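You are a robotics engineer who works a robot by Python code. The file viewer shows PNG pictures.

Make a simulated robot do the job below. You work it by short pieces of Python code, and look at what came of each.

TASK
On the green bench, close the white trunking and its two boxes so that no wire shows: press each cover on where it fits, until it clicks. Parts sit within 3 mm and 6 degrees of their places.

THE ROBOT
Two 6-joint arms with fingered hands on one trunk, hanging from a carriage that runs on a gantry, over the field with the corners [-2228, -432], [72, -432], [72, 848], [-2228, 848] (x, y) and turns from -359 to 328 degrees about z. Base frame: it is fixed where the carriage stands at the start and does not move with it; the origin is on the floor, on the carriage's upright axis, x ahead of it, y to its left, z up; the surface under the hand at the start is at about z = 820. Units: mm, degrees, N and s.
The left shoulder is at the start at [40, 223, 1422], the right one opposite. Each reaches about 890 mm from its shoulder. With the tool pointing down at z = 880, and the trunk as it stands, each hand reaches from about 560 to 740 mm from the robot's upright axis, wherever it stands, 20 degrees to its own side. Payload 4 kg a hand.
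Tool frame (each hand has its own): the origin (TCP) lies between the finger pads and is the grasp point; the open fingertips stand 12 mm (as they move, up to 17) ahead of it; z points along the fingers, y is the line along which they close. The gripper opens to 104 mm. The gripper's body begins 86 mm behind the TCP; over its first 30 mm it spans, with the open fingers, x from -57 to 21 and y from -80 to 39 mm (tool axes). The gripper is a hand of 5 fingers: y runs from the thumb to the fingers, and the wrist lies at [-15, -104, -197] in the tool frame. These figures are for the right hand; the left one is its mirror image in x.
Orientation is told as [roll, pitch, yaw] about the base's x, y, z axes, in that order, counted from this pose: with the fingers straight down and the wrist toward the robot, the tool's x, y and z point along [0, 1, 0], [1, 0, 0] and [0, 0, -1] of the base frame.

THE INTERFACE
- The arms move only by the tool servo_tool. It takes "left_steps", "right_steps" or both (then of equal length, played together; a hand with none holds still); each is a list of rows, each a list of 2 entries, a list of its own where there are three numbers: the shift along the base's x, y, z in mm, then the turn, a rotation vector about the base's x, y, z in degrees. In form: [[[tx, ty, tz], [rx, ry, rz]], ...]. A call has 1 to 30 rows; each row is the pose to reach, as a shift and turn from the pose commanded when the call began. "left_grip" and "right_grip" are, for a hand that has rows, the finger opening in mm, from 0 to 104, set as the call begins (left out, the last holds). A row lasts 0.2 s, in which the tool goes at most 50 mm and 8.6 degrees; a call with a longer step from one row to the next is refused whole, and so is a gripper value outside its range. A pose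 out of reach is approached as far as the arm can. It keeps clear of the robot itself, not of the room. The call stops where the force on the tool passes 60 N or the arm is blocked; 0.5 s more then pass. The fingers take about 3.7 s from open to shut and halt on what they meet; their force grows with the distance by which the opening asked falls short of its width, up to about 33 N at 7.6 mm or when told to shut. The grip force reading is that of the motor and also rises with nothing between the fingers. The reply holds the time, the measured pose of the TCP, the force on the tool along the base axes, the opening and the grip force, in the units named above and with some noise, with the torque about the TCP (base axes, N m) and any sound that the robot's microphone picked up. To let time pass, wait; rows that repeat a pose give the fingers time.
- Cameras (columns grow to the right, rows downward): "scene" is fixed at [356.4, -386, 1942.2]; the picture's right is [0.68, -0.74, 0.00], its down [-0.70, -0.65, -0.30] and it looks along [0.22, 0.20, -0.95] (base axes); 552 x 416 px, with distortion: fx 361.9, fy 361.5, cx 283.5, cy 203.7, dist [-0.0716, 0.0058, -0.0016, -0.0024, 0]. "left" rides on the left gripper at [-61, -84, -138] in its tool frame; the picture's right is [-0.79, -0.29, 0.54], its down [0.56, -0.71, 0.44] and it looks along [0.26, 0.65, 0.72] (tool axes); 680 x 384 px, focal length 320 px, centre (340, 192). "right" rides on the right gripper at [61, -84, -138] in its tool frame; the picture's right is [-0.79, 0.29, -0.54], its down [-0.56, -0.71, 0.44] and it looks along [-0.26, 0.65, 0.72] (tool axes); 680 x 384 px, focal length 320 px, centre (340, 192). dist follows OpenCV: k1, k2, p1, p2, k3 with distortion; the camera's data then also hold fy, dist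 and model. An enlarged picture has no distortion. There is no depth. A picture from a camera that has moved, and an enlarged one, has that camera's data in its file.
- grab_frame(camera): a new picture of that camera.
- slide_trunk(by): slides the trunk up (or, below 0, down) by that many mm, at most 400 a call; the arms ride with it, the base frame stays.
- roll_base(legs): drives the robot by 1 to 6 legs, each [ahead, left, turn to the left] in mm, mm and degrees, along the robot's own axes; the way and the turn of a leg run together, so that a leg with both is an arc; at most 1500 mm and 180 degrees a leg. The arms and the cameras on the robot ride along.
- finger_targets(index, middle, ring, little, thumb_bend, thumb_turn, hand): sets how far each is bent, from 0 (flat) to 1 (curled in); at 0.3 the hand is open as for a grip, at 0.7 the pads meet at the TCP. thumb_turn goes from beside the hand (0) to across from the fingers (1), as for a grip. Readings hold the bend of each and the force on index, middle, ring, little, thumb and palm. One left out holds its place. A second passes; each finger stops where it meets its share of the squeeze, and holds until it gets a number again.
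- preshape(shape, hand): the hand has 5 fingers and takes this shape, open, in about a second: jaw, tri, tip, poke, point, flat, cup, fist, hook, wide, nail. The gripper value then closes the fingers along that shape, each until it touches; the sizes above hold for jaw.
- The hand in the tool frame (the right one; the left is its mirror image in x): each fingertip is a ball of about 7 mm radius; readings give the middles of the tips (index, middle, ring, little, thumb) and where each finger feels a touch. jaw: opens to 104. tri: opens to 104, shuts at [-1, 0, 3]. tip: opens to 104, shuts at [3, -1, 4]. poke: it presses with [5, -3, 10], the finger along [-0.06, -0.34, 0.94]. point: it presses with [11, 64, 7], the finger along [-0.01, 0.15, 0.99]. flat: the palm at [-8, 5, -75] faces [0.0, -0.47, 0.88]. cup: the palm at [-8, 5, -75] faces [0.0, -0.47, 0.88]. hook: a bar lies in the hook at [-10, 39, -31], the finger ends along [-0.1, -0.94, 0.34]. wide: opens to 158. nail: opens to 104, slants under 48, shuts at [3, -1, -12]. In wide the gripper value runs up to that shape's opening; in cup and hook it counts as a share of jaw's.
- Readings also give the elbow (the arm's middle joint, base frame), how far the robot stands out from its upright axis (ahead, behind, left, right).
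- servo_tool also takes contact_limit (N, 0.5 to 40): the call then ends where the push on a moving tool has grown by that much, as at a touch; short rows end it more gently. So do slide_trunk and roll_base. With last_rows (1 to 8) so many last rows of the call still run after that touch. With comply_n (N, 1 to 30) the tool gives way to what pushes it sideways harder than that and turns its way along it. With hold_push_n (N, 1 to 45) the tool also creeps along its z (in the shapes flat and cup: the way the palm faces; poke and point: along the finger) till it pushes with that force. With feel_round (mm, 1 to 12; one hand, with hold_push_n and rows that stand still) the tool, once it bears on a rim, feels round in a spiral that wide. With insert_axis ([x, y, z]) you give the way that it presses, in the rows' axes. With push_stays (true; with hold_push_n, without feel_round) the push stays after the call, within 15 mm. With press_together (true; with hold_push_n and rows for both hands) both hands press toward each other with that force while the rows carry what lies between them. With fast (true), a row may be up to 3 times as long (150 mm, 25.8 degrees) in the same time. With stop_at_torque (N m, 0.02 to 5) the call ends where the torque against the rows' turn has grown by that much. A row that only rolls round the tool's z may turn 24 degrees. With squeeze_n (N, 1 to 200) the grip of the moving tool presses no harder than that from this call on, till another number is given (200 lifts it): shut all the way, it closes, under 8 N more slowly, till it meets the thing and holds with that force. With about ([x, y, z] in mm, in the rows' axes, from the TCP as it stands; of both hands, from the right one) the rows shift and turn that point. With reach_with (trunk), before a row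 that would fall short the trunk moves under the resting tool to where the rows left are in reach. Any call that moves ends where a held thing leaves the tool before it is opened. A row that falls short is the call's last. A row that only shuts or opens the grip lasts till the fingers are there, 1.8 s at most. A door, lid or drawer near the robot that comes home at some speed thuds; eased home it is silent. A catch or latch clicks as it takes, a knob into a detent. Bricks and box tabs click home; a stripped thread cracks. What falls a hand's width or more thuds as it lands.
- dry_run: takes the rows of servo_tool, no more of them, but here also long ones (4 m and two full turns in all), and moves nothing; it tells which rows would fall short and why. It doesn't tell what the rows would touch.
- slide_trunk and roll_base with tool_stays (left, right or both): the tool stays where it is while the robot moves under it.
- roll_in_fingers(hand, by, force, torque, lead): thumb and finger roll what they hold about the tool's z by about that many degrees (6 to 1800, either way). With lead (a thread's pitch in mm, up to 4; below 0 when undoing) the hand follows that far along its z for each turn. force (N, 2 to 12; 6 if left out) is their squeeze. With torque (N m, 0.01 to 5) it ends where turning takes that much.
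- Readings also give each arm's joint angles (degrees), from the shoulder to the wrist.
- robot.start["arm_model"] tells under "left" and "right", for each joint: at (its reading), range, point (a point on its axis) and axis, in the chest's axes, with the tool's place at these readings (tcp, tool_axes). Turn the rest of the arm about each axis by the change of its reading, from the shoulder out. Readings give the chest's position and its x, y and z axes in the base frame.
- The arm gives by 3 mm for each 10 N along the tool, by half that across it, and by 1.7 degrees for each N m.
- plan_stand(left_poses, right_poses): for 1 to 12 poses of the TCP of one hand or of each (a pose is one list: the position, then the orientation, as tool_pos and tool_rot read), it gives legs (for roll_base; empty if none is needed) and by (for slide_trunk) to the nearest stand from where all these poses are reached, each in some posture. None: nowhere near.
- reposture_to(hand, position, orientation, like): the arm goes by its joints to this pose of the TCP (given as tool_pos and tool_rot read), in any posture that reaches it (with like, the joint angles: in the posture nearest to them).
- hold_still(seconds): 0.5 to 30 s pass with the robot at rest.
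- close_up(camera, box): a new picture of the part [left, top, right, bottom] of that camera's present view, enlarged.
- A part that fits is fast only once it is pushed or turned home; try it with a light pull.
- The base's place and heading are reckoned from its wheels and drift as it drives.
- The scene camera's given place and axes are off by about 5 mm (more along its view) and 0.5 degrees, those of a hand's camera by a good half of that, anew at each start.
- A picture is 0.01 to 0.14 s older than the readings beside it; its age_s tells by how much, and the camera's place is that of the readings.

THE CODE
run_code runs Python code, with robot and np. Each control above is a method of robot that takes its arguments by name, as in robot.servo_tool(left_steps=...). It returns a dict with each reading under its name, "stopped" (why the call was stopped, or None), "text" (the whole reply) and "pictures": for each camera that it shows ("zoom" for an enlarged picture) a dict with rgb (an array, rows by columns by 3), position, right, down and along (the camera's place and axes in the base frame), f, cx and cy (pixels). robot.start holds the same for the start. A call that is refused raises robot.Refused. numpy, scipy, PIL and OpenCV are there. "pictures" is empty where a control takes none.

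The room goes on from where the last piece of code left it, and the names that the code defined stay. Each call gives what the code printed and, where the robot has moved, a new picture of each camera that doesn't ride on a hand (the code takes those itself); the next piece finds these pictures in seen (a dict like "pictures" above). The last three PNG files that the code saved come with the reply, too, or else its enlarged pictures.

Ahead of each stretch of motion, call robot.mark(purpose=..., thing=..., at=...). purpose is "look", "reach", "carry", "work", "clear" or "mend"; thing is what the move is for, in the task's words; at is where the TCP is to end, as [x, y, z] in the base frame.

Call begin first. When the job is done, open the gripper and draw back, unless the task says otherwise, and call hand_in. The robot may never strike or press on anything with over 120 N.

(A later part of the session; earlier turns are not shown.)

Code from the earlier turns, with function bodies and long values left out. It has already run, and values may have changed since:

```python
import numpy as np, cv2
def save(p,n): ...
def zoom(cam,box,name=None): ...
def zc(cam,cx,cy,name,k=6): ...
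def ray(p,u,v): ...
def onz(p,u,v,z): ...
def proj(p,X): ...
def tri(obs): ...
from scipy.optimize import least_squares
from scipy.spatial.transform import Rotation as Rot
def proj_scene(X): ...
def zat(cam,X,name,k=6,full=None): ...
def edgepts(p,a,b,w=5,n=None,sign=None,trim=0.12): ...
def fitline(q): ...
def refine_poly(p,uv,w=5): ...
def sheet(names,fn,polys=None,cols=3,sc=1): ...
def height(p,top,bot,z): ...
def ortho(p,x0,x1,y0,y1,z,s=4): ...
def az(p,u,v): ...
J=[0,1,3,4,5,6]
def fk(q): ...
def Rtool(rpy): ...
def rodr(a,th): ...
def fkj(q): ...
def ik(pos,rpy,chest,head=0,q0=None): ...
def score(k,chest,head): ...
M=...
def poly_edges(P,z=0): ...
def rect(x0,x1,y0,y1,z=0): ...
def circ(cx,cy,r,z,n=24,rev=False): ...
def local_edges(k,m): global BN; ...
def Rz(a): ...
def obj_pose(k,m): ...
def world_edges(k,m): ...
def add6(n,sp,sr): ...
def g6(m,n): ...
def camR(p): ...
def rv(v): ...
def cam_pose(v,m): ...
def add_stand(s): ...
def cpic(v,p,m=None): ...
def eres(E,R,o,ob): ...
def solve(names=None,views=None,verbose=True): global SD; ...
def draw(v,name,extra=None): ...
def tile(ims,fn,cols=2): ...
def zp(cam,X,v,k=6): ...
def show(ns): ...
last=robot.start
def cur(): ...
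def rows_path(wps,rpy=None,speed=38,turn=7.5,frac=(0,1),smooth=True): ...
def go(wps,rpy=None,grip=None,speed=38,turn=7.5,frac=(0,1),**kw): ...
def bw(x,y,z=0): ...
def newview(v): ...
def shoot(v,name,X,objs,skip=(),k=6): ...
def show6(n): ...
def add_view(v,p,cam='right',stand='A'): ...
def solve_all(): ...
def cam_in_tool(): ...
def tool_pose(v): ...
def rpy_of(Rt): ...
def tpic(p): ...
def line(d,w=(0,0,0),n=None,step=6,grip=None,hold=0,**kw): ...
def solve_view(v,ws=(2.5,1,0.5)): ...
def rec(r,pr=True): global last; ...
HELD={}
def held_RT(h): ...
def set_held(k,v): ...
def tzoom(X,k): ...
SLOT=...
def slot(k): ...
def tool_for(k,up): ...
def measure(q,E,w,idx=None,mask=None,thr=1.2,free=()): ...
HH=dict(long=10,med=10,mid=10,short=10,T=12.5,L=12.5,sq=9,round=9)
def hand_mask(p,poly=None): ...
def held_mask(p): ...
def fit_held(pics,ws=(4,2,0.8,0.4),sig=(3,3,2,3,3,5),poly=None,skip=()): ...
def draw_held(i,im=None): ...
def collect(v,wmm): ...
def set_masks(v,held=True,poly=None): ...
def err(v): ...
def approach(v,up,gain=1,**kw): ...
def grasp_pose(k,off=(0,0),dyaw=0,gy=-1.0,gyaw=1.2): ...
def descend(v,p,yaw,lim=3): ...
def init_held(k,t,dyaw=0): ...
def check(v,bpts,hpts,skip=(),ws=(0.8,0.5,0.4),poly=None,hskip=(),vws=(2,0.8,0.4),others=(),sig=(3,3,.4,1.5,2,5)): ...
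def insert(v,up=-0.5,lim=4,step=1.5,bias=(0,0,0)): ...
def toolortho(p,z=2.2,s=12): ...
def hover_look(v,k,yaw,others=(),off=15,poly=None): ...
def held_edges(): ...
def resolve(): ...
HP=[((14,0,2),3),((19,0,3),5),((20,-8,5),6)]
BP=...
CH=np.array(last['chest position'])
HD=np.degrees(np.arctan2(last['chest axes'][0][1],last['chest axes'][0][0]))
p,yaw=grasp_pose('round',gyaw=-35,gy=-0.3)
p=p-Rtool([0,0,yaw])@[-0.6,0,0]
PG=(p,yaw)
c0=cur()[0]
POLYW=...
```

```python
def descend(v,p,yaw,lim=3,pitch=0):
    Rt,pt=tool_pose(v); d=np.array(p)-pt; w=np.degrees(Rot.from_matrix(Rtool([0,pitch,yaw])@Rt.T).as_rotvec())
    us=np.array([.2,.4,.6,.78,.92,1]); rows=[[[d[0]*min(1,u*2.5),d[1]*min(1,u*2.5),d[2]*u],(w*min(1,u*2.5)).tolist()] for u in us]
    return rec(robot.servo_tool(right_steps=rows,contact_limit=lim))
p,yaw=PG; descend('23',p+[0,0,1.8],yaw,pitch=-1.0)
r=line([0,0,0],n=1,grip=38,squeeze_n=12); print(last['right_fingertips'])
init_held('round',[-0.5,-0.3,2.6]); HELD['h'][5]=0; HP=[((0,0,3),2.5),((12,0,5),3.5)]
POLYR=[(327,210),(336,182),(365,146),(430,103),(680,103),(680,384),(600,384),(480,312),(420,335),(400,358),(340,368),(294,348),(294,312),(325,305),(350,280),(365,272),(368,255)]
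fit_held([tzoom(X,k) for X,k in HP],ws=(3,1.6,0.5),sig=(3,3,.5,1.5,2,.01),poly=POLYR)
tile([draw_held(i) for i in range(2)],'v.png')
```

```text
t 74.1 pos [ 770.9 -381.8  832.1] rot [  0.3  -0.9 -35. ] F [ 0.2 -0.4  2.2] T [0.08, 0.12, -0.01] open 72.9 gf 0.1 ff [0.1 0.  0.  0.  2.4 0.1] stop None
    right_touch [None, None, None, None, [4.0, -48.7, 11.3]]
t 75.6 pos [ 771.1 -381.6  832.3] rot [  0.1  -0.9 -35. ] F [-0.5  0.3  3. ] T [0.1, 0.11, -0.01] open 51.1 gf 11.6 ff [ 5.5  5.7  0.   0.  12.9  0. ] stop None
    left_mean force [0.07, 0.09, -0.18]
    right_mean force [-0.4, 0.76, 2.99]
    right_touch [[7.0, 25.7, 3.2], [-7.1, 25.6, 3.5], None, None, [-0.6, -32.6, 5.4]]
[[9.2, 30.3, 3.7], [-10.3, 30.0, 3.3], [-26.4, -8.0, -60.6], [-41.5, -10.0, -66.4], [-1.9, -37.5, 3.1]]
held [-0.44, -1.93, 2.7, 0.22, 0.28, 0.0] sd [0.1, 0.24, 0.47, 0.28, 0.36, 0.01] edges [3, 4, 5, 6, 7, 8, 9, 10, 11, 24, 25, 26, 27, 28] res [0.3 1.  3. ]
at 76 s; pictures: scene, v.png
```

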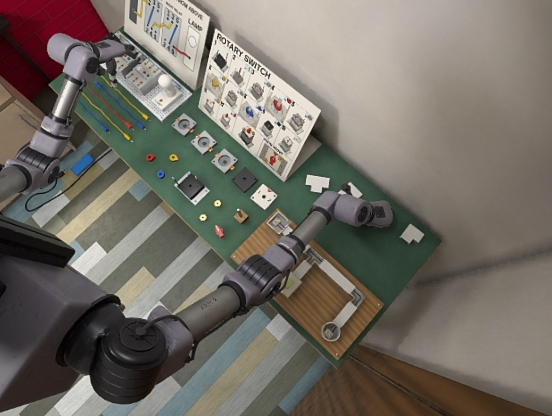

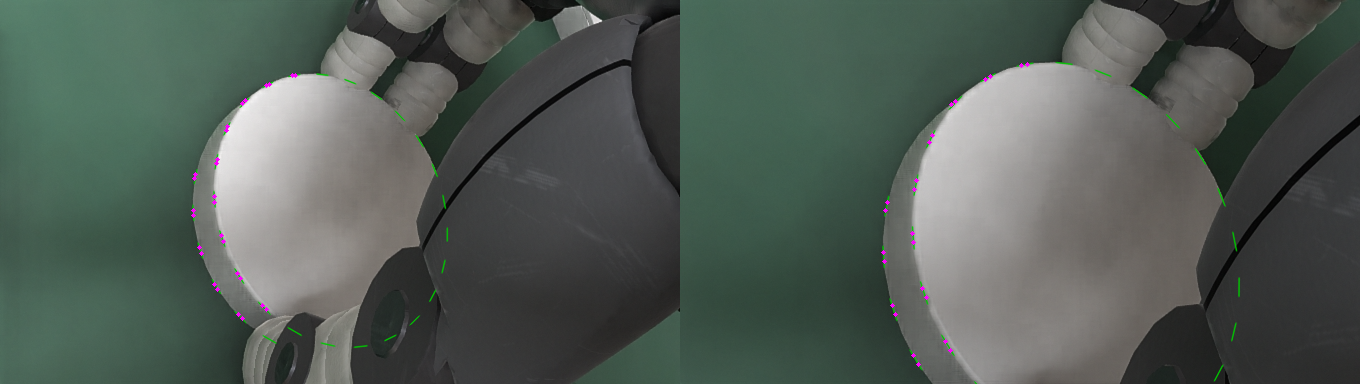

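```python
SLOT['round']=(-132,-181,17,-88)
Rg,pg=tool_for('round',20); print(pg,rpy_of(Rg))
c0=cur()[0]; W=[(c0[0],c0[1],885),(pg[0],pg[1],900),pg]
print(robot.dry_run(right_steps=rows_path(W,rpy_of(Rg),36,frac=(0.1,0.8)))['text'])
robot.mark(purpose='carry',thing='round box lid',at=tool_for('round',0)[1].tolist())
go(W,rpy_of(Rg),speed=36,frac=(0.1,0.8)); print(last['right_elbow'])
BP=[((-125,-178,12),2.5),((-10,-172,0),2.5)]
ALLS=('long','med','short','mid')
check('24',BP,HP,skip=ALLS,ws=(1.2,0.6,0.3),poly=POLYR,sig=(3,3,1,2,2,.01))
```

```text
[ 412.7 -514.7  888.5] [ -0.3  -0.2 -88.1]
every row is in reach
right fingertips at the last pose, as now bent (base frame): [[422.0, -546.0, 884.0], [404.0, -546.0, 884.0], [387.0, -509.0, 949.0], [371.0, -506.0, 954.0], [411.0, -478.0, 884.0]]
t 79.1 pos [ 410.9 -514.4  888.3] rot [ -0.1  -0.4 -88.4] F [-0.5  0.6  0. ] T [0.01, 0.02, 0.02] open 51.0 gf 11.9 ff [ 5.6  5.7  0.   0.  10.6  0. ] stop None
    right_touch [[7.2, 25.0, 3.3], [-8.1, 26.0, 4.0], None, None, [0.0, -31.0, 4.2]]
[87.5, -501.2, 1120.0]
held [-0.52, -1.84, 3.14, -1.07, 2.11, 0.0] sd [0.16, 0.42, 0.83, 0.34, 0.5, 0.01] edges [3, 4, 6, 7, 8, 9, 10, 24, 25, 26, 27, 28] res [0.3 0.9 1.2]
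n 30 median 0.09 px; outl 0
tool [410.94, -513.81, 887.79] [-0.07, -0.4, -88.35] corr [0.04, -0.12, -0.48, 0.01, 0.04, 0.03]
cover - slot [-1.78, 0.81, 18.84] rot [-1.4, -2.09, -0.2]
at 79 s; pictures: scene, v.png
```

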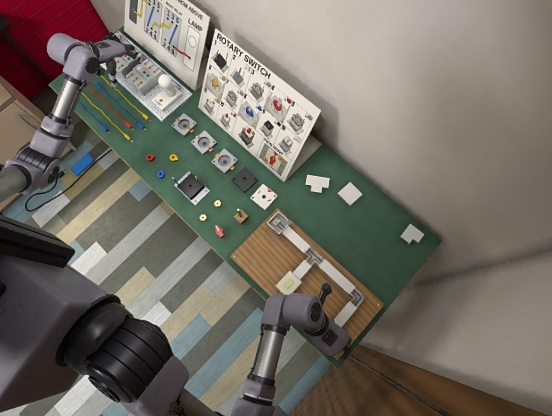

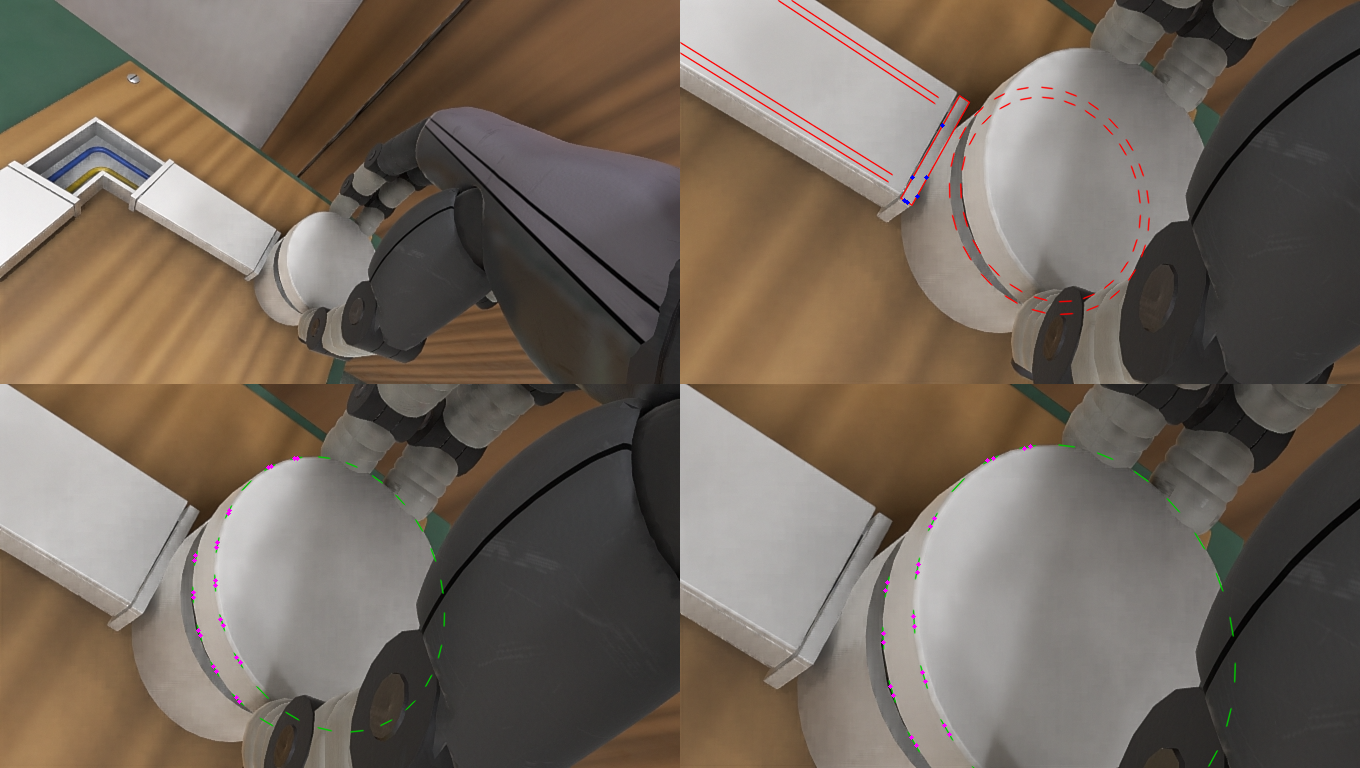

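```python
XFREE=[]
def fit_held(pics,ws=(4,2,0.8,0.4),sig=(3,3,2,3,3,5),poly=None,skip=()):
    E0,free=held_edges(); free=free+XFREE; h0=HELD['h'].copy(); h=h0.copy(); Rc,oc=cam_in_tool()
    for w in ws:
        R,t=held_RT(h); E=E0@R.T+t
        idx=[i for i in range(len(E)) if (w<1.5 or i not in free) and i not in skip]
        obs=[measure(tpic(p),E,max(2.5,w*p['f']/165),idx=idx,thr=0.5,free=free,mask=hand_mask(p,poly)) for p in pics]; ob=np.vstack(obs)
        def f(h):
            R,t=held_RT(h); return np.r_[eres(E0@R.T+t,Rc,oc,ob),(h-h0)/np.array(sig)]
        s=least_squares(f,h,loss='soft_l1',f_scale=2); s=least_squares(f,s.x,loss='cauchy',f_scale=2); h=s.x
    HELD['h']=h; HELD['obs']=obs; HELD['pics']=pics; sd=np.sqrt(np.diag(np.linalg.inv(s.jac.T@s.jac)))
    print('held',np.round(h,2).tolist(),'sd',np.round(sd,2).tolist(),'edges',sorted(set(ob[:,0].astype(int).tolist())),'res',np.round(np.percentile(np.abs(s.fun[:-6]),[50,90,100]),1))
POLYR=[(330,214),(332,195),(336,182),(365,146),(430,103),(680,103),(680,384),(600,384),(480,312),(420,335),(400,358),(340,368),(294,348),(296,310),(325,305),(350,280),(366,278),(367,262),(378,246),(384,232),(372,234),(352,222)]
XFREE=[0,1,2,3,4,5,6,7,20,21,22,23]
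HP=[((0,0,3),2.5),((12,0,5),3.5),((-18,18,3),6),((22,18,3),6)]
fit_held([tzoom(X,k) for X,k in HP],ws=(0.7,0.4),sig=(3,3,1,2,2,.01),poly=POLYR); err('24')
tile([draw_held(i) for i in range(4)],'v.png')
```

```text
held [-0.43, -2.04, 2.67, -0.92, 1.65, 0.0] sd [0.1, 0.24, 0.38, 0.3, 0.22, 0.01] edges [3, 4, 6, 7, 8, 9, 10, 21, 22, 24, 25, 26, 27, 28] res [0.2 0.5 0.9]
cover - slot [-1.71, 1.02, 19.31] rot [-1.27, -1.62, -0.2]
at 79 s; pictures: v.png
```

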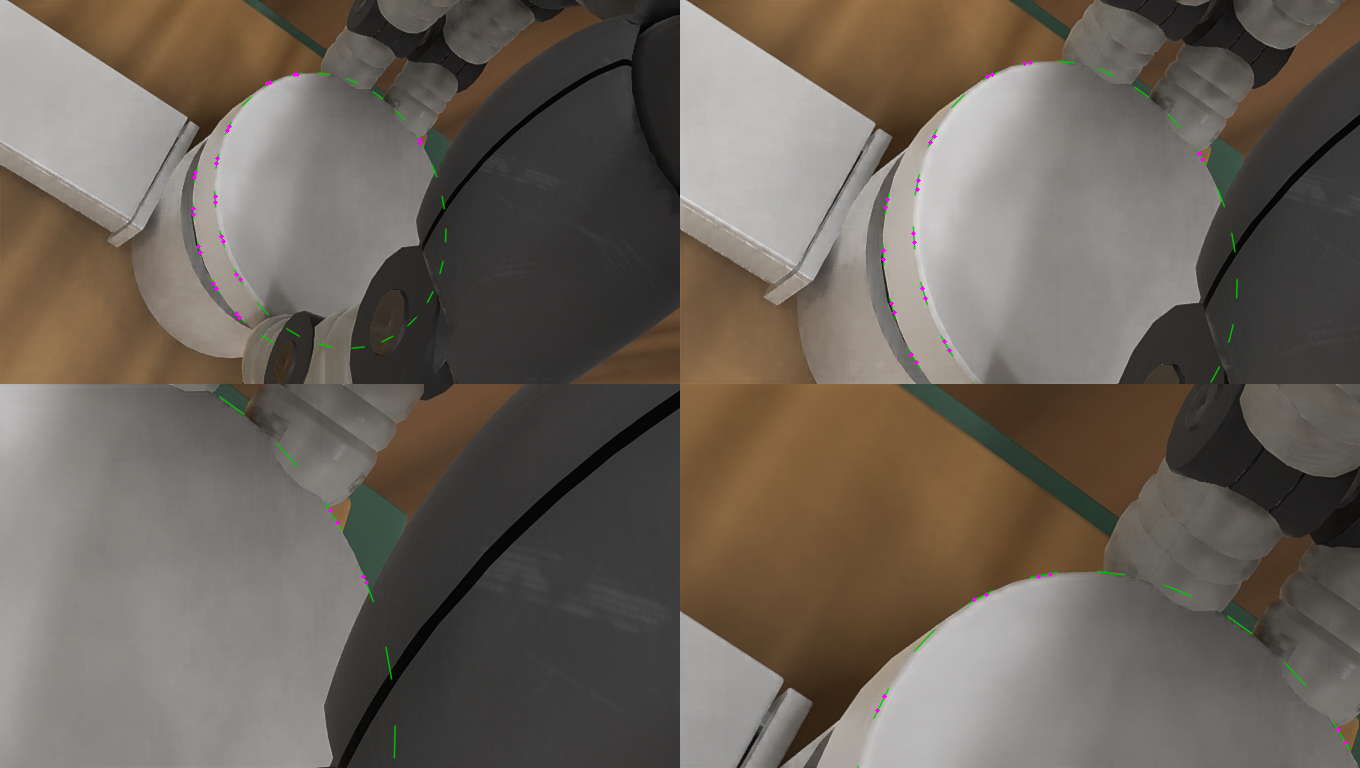

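```python
insert('24',up=10.5,lim=3,step=3)
check('25',BP,HP,skip=ALLS,ws=(0.8,0.5,0.3),poly=POLYR,sig=(3,3,1,2,2,.01))
```

```text
cover - slot [-1.71, 1.02, 19.31] rot [-1.27, -1.62, -0.2]
t 80.3 pos [ 414.2 -515.8  878.3] rot [ -2.    1.  -87.9] F [-0.2 -0.2 -0.4] T [0.01, 0.01, -0.02] open 51.0 gf 11.8 ff [ 5.6  5.7  0.   0.1 10.6  0. ] stop None
    right_touch [[7.2, 26.1, 2.7], [-7.7, 26.4, 3.3], None, None, [0.0, -30.8, 3.9]]
held [-0.47, -2.0, 2.75, -1.15, 1.84, 0.0] sd [0.11, 0.25, 0.4, 0.33, 0.23, 0.01] edges [3, 4, 5, 6, 7, 8, 9, 10, 21, 22, 24, 25, 26, 27] res [0.2 0.7 1.1]
n 30 median 0.08 px; outl 0
tool [414.06, -515.3, 878.13] [-2.03, 0.98, -87.9] corr [-0.92, -0.67, -0.31, -0.01, 0.05, -0.0]
cover - slot [1.27, -0.46, 9.64] rot [-0.17, 0.19, 0.28]
at 80 s; pictures: scene, v.png
```

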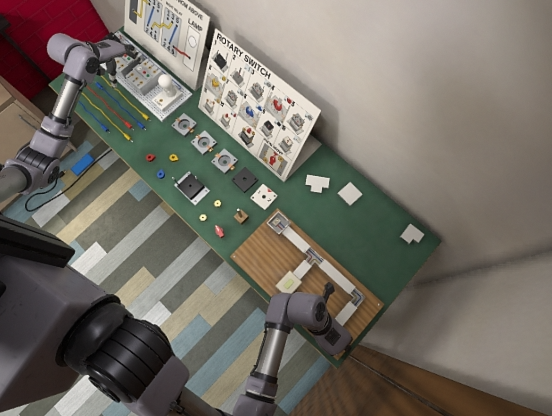

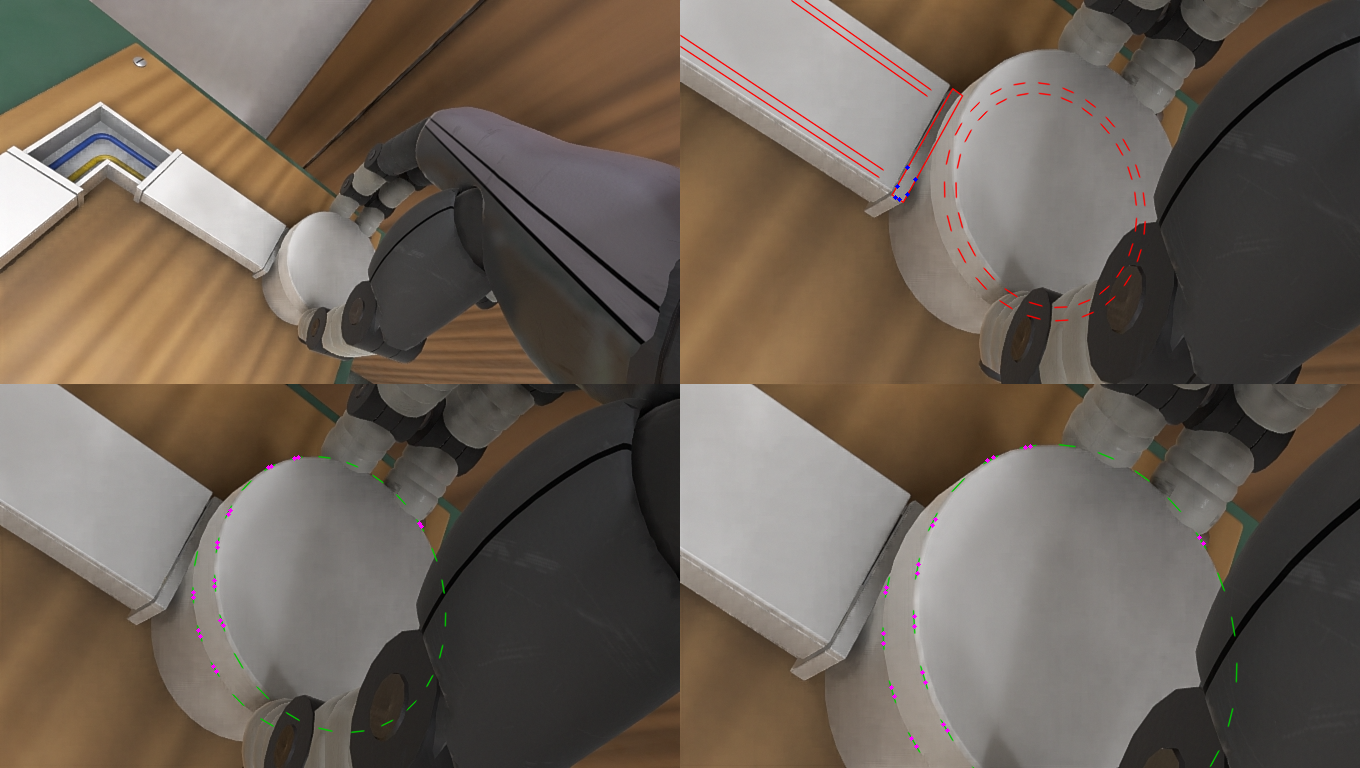

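```python
def insert(v,up=-0.5,lim=4,step=1.5,bias=(0,0,0),first=0.4):
    e,w,off=err(v); d=-e+[0,0,up]+bias-(rv(-w)@off-off); n=int(np.ceil(abs(d[2])/step))
    us=np.r_[first/abs(d[2]),np.arange(1,n+1)/n]
    rows=[[[d[0],d[1],d[2]*u],(-w).tolist()] for u in us]
    return rec(robot.servo_tool(right_steps=rows,contact_limit=lim))
robot.mark(purpose='work',thing='round box lid',at=tool_for('round',-1)[1].tolist())
insert('25',up=-2.5,lim=4)
check('26',BP,HP,skip=ALLS,ws=(1.2,0.5,0.3),poly=POLYR,sig=(3,3,1,2,2,.01))
```

```text
cover - slot [1.27, -0.46, 9.64] rot [-0.17, 0.19, 0.28]
t 83.1 pos [ 413.5 -515.3  869. ] rot [ -1.6   1.4 -88.4] F [-0.8  0.7  2.1] T [0.07, -0.04, 0.02] open 50.7 gf 12.3 ff [ 5.4  5.7  0.   0.  11.4  0.1] stop stopped in row 10 (right hand): the force on the tool changed by as much as was asked; the commanded pose now lies on the row's line, as far along as the tool got
    right_touch [[7.3, 26.6, 2.1], [-8.0, 25.5, 2.5], None, None, [0.2, -31.7, 4.2]]
held [-0.61, -1.96, 1.88, -2.32, 2.17, -0.0] sd [0.12, 0.29, 0.47, 0.36, 0.26, 0.01] edges [3, 4, 5, 6, 7, 8, 9, 10, 22, 24, 25, 26, 27] res [0.2 0.8 1.2]
n 30 median 0.07 px; outl 0
tool [413.18, -515.07, 868.91] [-1.55, 1.4, -88.33] corr [-0.38, -0.07, 1.72, -0.03, -0.03, -0.05]
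cover - slot [0.31, -0.27, 1.3] rot [-0.9, -0.64, -0.15]
at 83 s; pictures: scene, v.png
```

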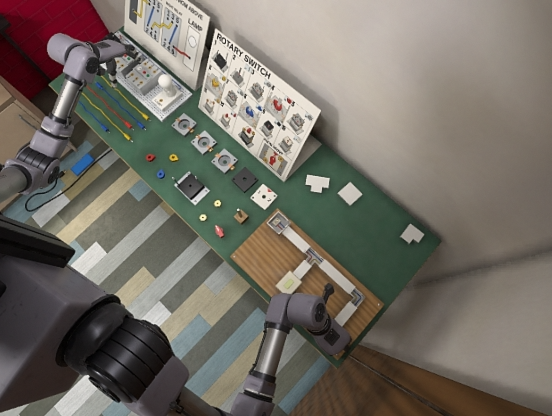

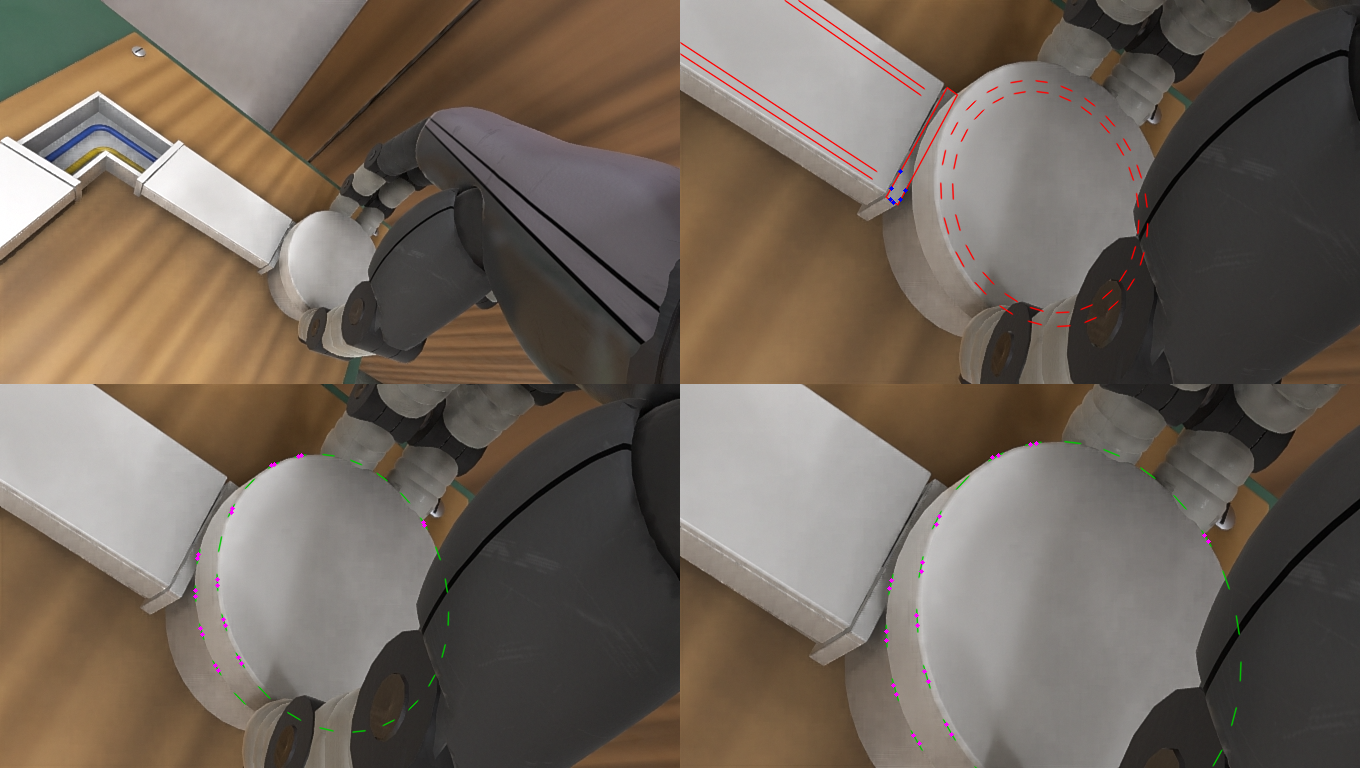

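```python
line([0,0,-4.5],[0.6,0.4,0],n=5,contact_limit=8)
```

```text
t 84.3 pos [ 413.8 -515.7  868.2] rot [ -1.7   1.7 -88.4] F [-0.9  1.8  7.8] T [0.02, 0.02, 0.02] open 50.8 gf 12.2 ff [ 5.3  5.5  0.1  0.  12.8  0.1] stop None
    right_touch [[6.9, 26.6, 3.7], [-9.3, 25.1, 2.1], None, None, [-1.2, -31.9, 3.0]]
at 84 s; pictures: scene
```

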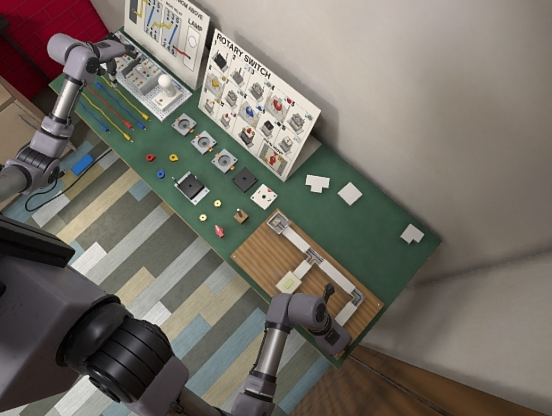

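```python
check('27',BP,HP,skip=ALLS,ws=(1.2,0.5,0.3),poly=POLYR,sig=(3,3,1,2,2,.01))
```

```text
held [-1.0, -1.9, 1.02, -2.94, 2.8, 0.0] sd [0.11, 0.27, 0.43, 0.36, 0.29, 0.01] edges [3, 4, 5, 6, 7, 8, 9, 10, 22, 24, 25, 26, 27, 28] res [0.3 0.8 1.6]
n 30 median 0.07 px; outl 0
tool [413.49, -515.26, 867.65] [-1.79, 1.69, -88.31] corr [-0.4, 0.48, -0.01, 0.03, -0.02, -0.03]
cover - slot [0.25, -0.55, 0.92] rot [-1.22, -1.05, -0.13]
at 84 s; pictures: v.png
```

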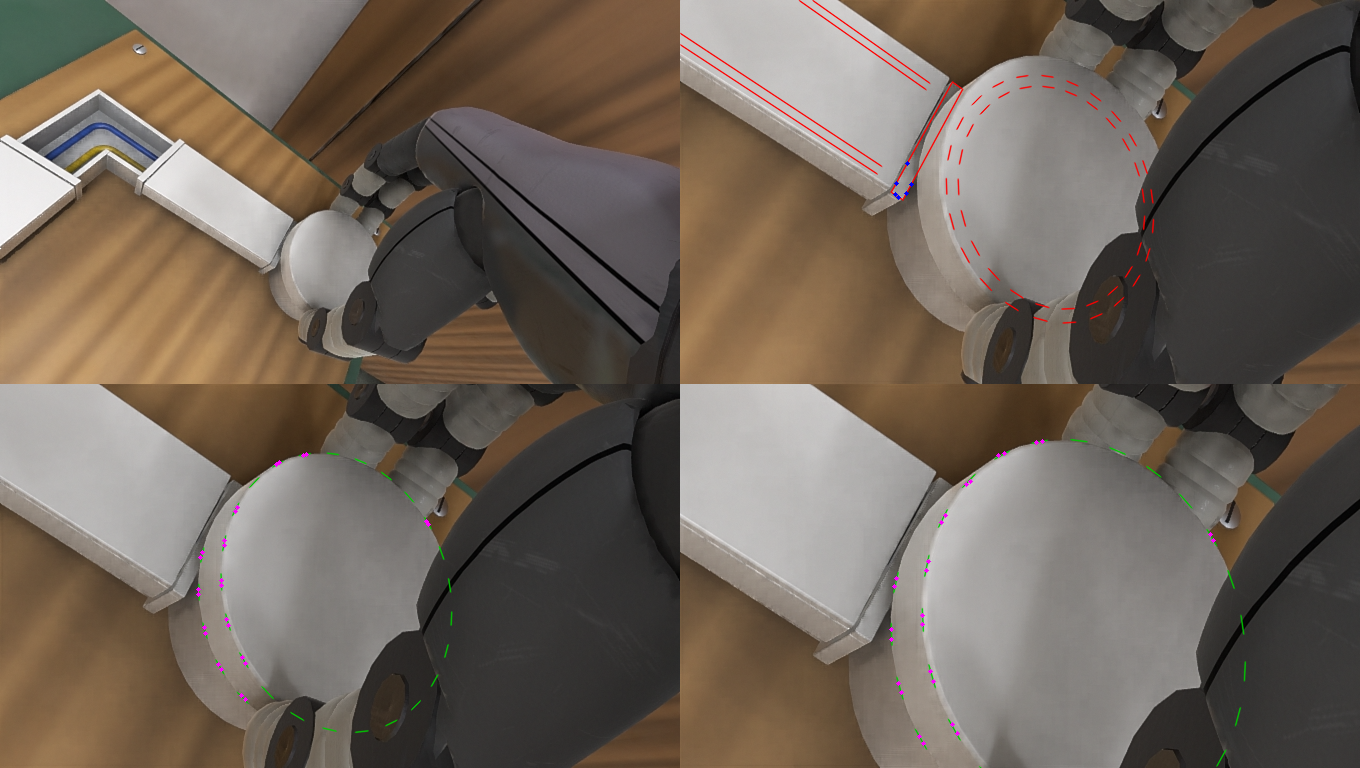

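```python
line([0,0,-6],n=6,grip=30,squeeze_n=22,contact_limit=11)
```

```text
t 85.8 pos [ 414.1 -516.1  864.7] rot [ -1.8   1.5 -88.3] F [-3.9  2.9 18.1] T [0.05, -0.01, -0.02] open 47.1 gf 21.8 ff [10.1 11.1  0.   0.  23.   0.1] stop None
    right_touch [[7.4, 25.3, 4.2], [-9.1, 24.5, 3.0], None, None, [-0.8, -32.0, 3.2]]
    heard snap
at 86 s; pictures: scene
```

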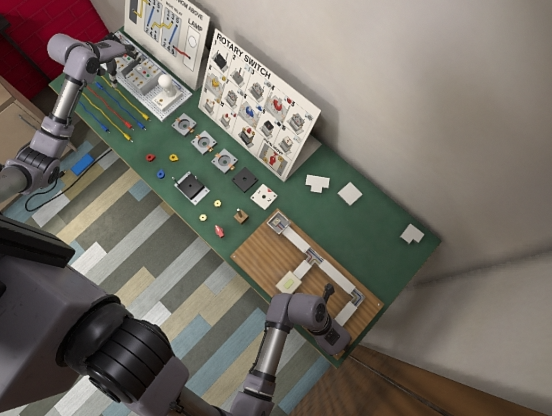

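```python
r=line([0,0,9],n=4,hold=2)
check('28',BP,HP,skip=ALLS,ws=(2,1.2,0.5,0.3),poly=POLYR,sig=(3,3,2,2,2,.01))
```

```text
t 87.1 pos [ 413.2 -514.2  866. ] rot [ -1.8   1.7 -88.3] F [ 1.4 -2.2 -2. ] T [0.0, -0.06, 0.03] open 46.4 gf 22.1 ff [11.9 10.9  0.   0.  20.2  0.1] stop None
    left_mean force [0.04, 0.36, 0.31]
    right_mean force [1.89, -1.21, -1.99]
    right_touch [[7.1, 25.1, 3.5], [-8.9, 25.2, 3.2], None, None, [-1.2, -30.9, 3.2]]
held [-0.94, -2.19, 0.92, -2.64, 2.6, 0.0] sd [0.12, 0.28, 0.44, 0.35, 0.27, 0.01] edges [3, 4, 5, 6, 7, 8, 9, 10, 22, 24, 25, 26, 27, 28] res [0.2 0.8 1.5]
n 30 median 0.07 px; outl 0
tool [413.1, -515.04, 866.7] [-1.78, 1.75, -88.24] corr [-0.02, -0.27, -0.26, -0.01, -0.01, -0.04]
cover - slot [-0.09, -0.04, 0.09] rot [-0.86, -0.85, -0.06]
at 87 s; pictures: scene, v.png
```

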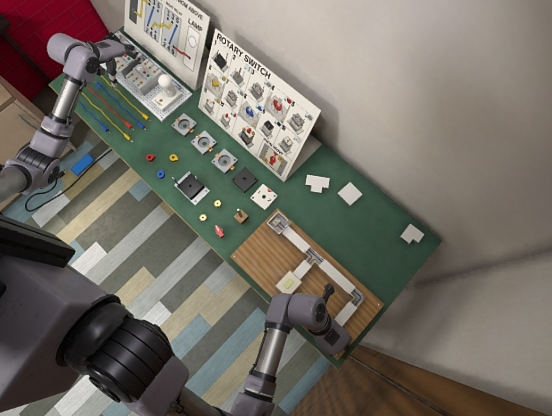

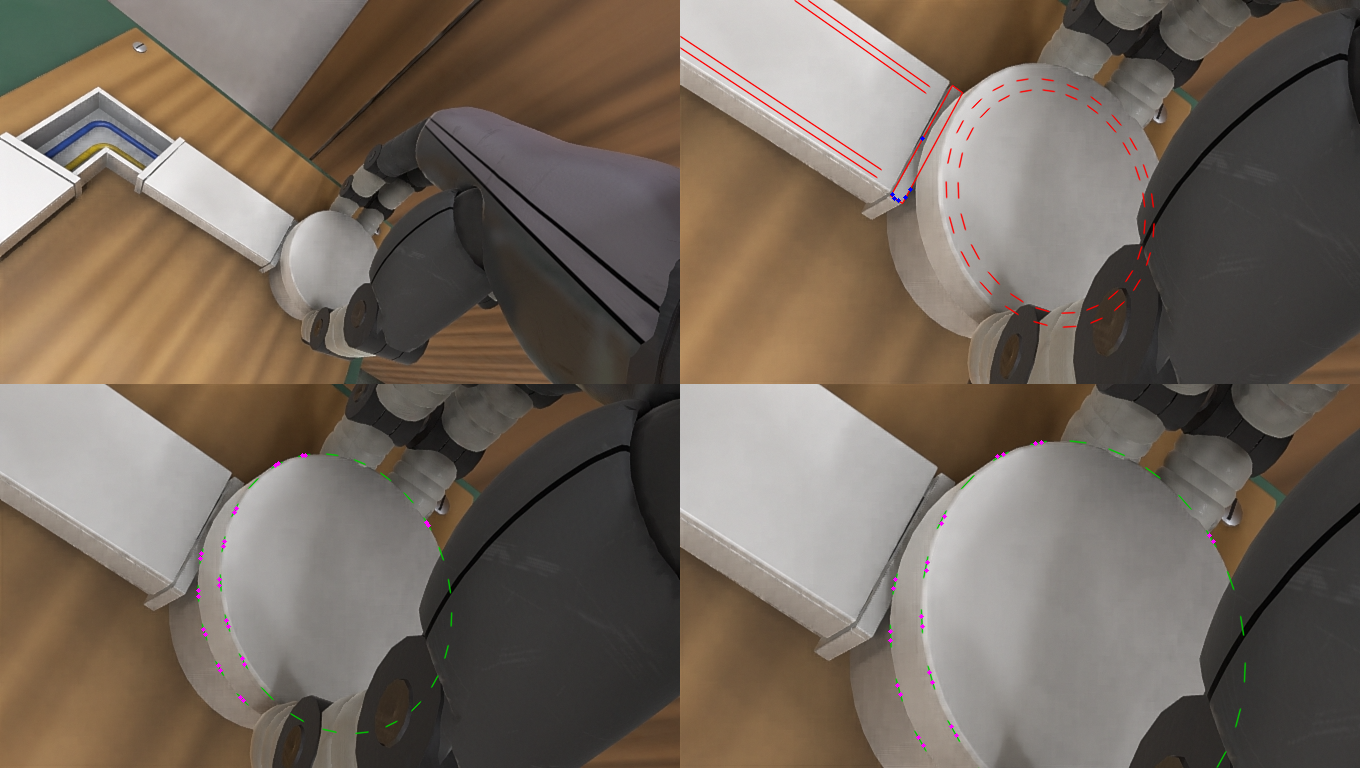

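```python
robot.mark(purpose='clear',thing='round box lid',at=[413,-515,892])
line([0,0,0],n=1,grip=71)
def simpath(rows):
    p0,r_=cur(); q=np.array(last['right_joint angles'],float); els=[]; es=[]; CH=np.array(last['chest position']); HD=np.degrees(np.arctan2(last['chest axes'][0][1],last['chest axes'][0][0]))
    for d,w in rows:
        q,e,el,wr=ik(p0+d,rpy_of(rv(w)@Rtool(r_)),CH,HD,q); els.append(el); es.append(e)
    print('rows',len(rows),'elbow min y',round(min(e[1] for e in els)),'ik err',round(max(es),1)); return min(e[1] for e in els)>-565 and max(es)<1
p,yaw=grasp_pose('sq',gyaw=1.2,gy=-1.2); PG=(p,yaw); print(PG)
c0=cur()[0]; W=[c0+[0,0,28],(p[0],p[1],884),(p[0],p[1],852)]
if simpath(rows_path(W,[0,0,yaw],42,frac=(0.12,0.9))):
    robot.mark(purpose='reach',thing='square box lid',at=[p[0],p[1],832])
    go(W,[0,0,yaw],speed=42,frac=(0.12,0.9))
    hover_look('29','sq',yaw,('T',),off=5,poly=POLYW)
```

```text
t 88.7 pos [ 413.1 -514.1  866.4] rot [ -1.8   1.7 -88.3] F [ 0.7  0.1 -0.1] T [0.0, -0.01, 0.01] open 72.1 gf 0.0 ff [0. 0. 0. 0. 0. 0.] stop None
    left_mean force [0.02, -0.12, 0.11]
    right_mean force [0.29, -0.63, -0.84]
(array([ 783.1, -280.4,  829.1]), -4.0849910696719345)
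rows 18 elbow min y -500 ik err 0.0
t 92.8 pos [ 783.4 -282.   852.6] rot [ 0.   0.1 -4.1] F [-0.2  0.2 -0.1] T [0.02, -0.01, 0.03] open 72.2 gf 0.1 ff [0.  0.1 0.  0.1 0.  0. ] stop None
n 16 median 0.11 px; outl 0
tool [782.19, -282.05, 852.96] [-0.02, 0.1, -4.16] corr [-0.52, -1.18, -0.02, 0.01, 0.03, -0.06]
at 93 s; pictures: scene, v.png
```

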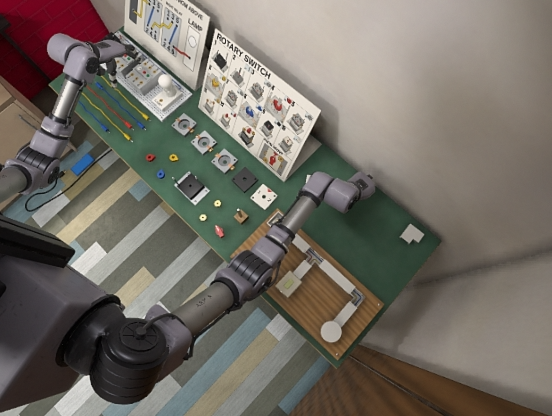

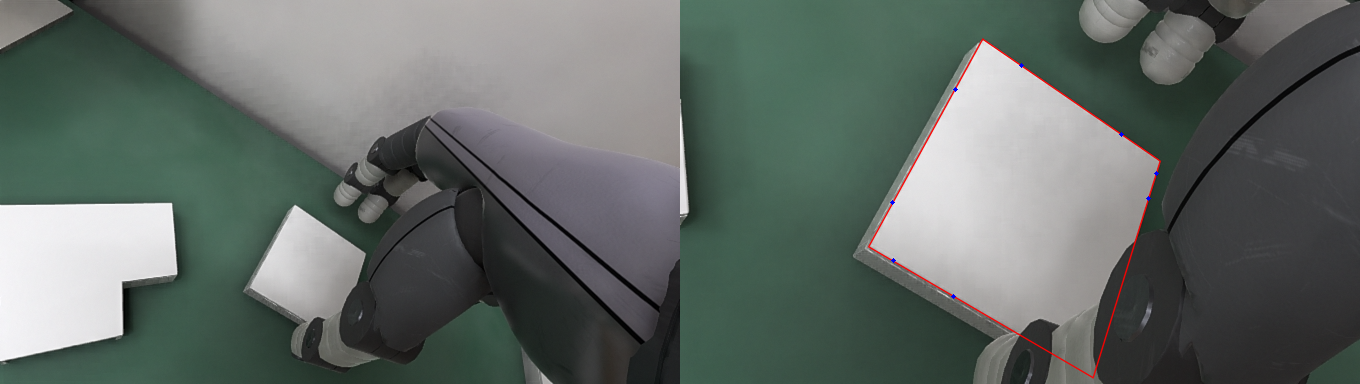

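```python
p,yaw=PG; descend('29',p+[0,0,2.1],yaw,pitch=-0.6)
r=line([0,0,0],n=1,grip=38,squeeze_n=12)
init_held('sq',[0,-1.5,2.8]); HP=[((3,0,3),2.2),((22,-18,6),5),((18,20,3),5)]; XFREE=[]
def held_edges():
    k=HELD['k']; E=local_edges(k,M); R,t=held_RT(HELD['h']); o=R.T@(cam_in_tool()[1]-t); H=HH[k]
    cosv=[np.cross(e[1]-e[0],[0,0,1])@(o-e[0])/np.linalg.norm(e[1]-e[0])/np.linalg.norm(o-e[0]) for e in E]
    opn={'T':(1,4,7),'L':(1,4),'sq':(),'round':()}.get(k,(0,2)); X=[E[i]-[0,0,H] for i in range(len(E)) if cosv[i]>0.15 and i not in opn]
    for i in opn:
        if cosv[i]>0.1:
            a,b=E[i]; u=(b-a)/np.linalg.norm(b-a)
            if (o-a)@u<0: a,b,u=b,a,-u
            X+=[np.array([a+3*u,b-3*u])-[0,0,1.9],np.array([a-[0,0,2.5],a-[0,0,H]]),np.array([b-2*u-[0,0,3],b-2*u-[0,0,H]])]
    return np.concatenate([E,np.array(X)]),list(range(len(E),len(E)+len(X)))
fit_held([tzoom(X,k) for X,k in HP],ws=(3,1.6,0.5),sig=(3,3,.5,1.5,2,5),poly=POLYR)
tile([draw_held(i) for i in range(2)],'v0.png')
if 48<r['right_opening']<58 and min(r['right_finger forces'][:2])>3:
    Rg,pg=tool_for('sq',20); print(pg,rpy_of(Rg))
    c0=cur()[0]; W=[(c0[0],c0[1],885),(pg[0],pg[1],902),pg]
    if simpath(rows_path(W,rpy_of(Rg),36,frac=(0.1,0.8))):
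        robot.mark(purpose='carry',thing='square box lid',at=tool_for('sq',0)[1].tolist())
        go(W,rpy_of(Rg),speed=36,frac=(0.1,0.8))
        BP=[((0,150,12),2.2),((-10,20,0),3)]
        check('30',BP,HP,skip=ALLS,ws=(1.2,0.6,0.3),poly=POLYR,sig=(3,3,1,2,2,5),others=('T',))
```

```text
t 94.2 pos [ 785.7 -281.1  831.6] rot [-0.2 -0.8 -4.3] F [-1.3  0.1  0.4] T [-0.02, 0.07, -0.02] open 72.5 gf 0.1 ff [0.  0.  0.1 0.  1.2 0. ] stop None
    right_touch [None, None, None, None, [4.3, -49.2, 11.5]]
t 95.7 pos [ 782.8 -280.8  832.3] rot [-0.2 -0.7 -4.2] F [-0.9  0.2  3.7] T [0.04, 0.15, -0.01] open 51.8 gf 12.1 ff [ 5.2  5.3  0.1  0.1 13.7  0. ] stop None
    left_mean force [-0.29, -0.1, 0.1]
    right_mean force [-0.74, 0.05, 2.35]
    right_touch [[8.0, 25.7, 3.7], [-9.9, 26.0, 1.8], None, None, [-0.2, -33.8, 4.7]]
held [1.89, -2.66, 2.64, -0.55, 2.89, -1.23] sd [0.11, 0.28, 0.51, 0.34, 0.23, 0.12] edges [1, 2, 3] res [0.3 7.5 9. ]
[ 547.7 -184.   888.5] [-2.9  0.5 -1.4]
rows 11 elbow min y -262 ik err 0.0
t 98.2 pos [ 570.5 -191.5  899.2] rot [-2.8  0.2 -1.5] F [-0.5 -0.4  0.2] T [0.0, 0.0, -0.01] open 51.5 gf 11.4 ff [ 5.5  5.8  0.   0.1 11.3  0.1] stop None
    right_touch [[8.0, 27.3, 3.4], [-9.7, 25.7, 3.5], None, None, [-0.5, -31.8, 3.3]]
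    right hand out of reach, approached as far as the arm can row 10 (row 10: the arm would meet the robot's body; short by 15.0 mm and 0.0 degrees)
held [2.2, -2.29, 2.48, 0.31, -0.35, 1.11] sd [0.08, 0.18, 0.35, 0.24, 0.2, 0.1] edges [1, 2, 3, 5] res [0.2 1.3 1.9]
n 52 median 0.1 px; outl 0
tool [570.75, -192.38, 899.36] [-2.95, 0.22, -1.39] corr [-0.66, -0.66, -0.34, -0.02, 0.03, -0.03]
cover - slot [23.48, -8.09, 30.99] rot [-3.29, 0.55, -2.35]
at 98 s; pictures: scene, v0.png, v.png
```

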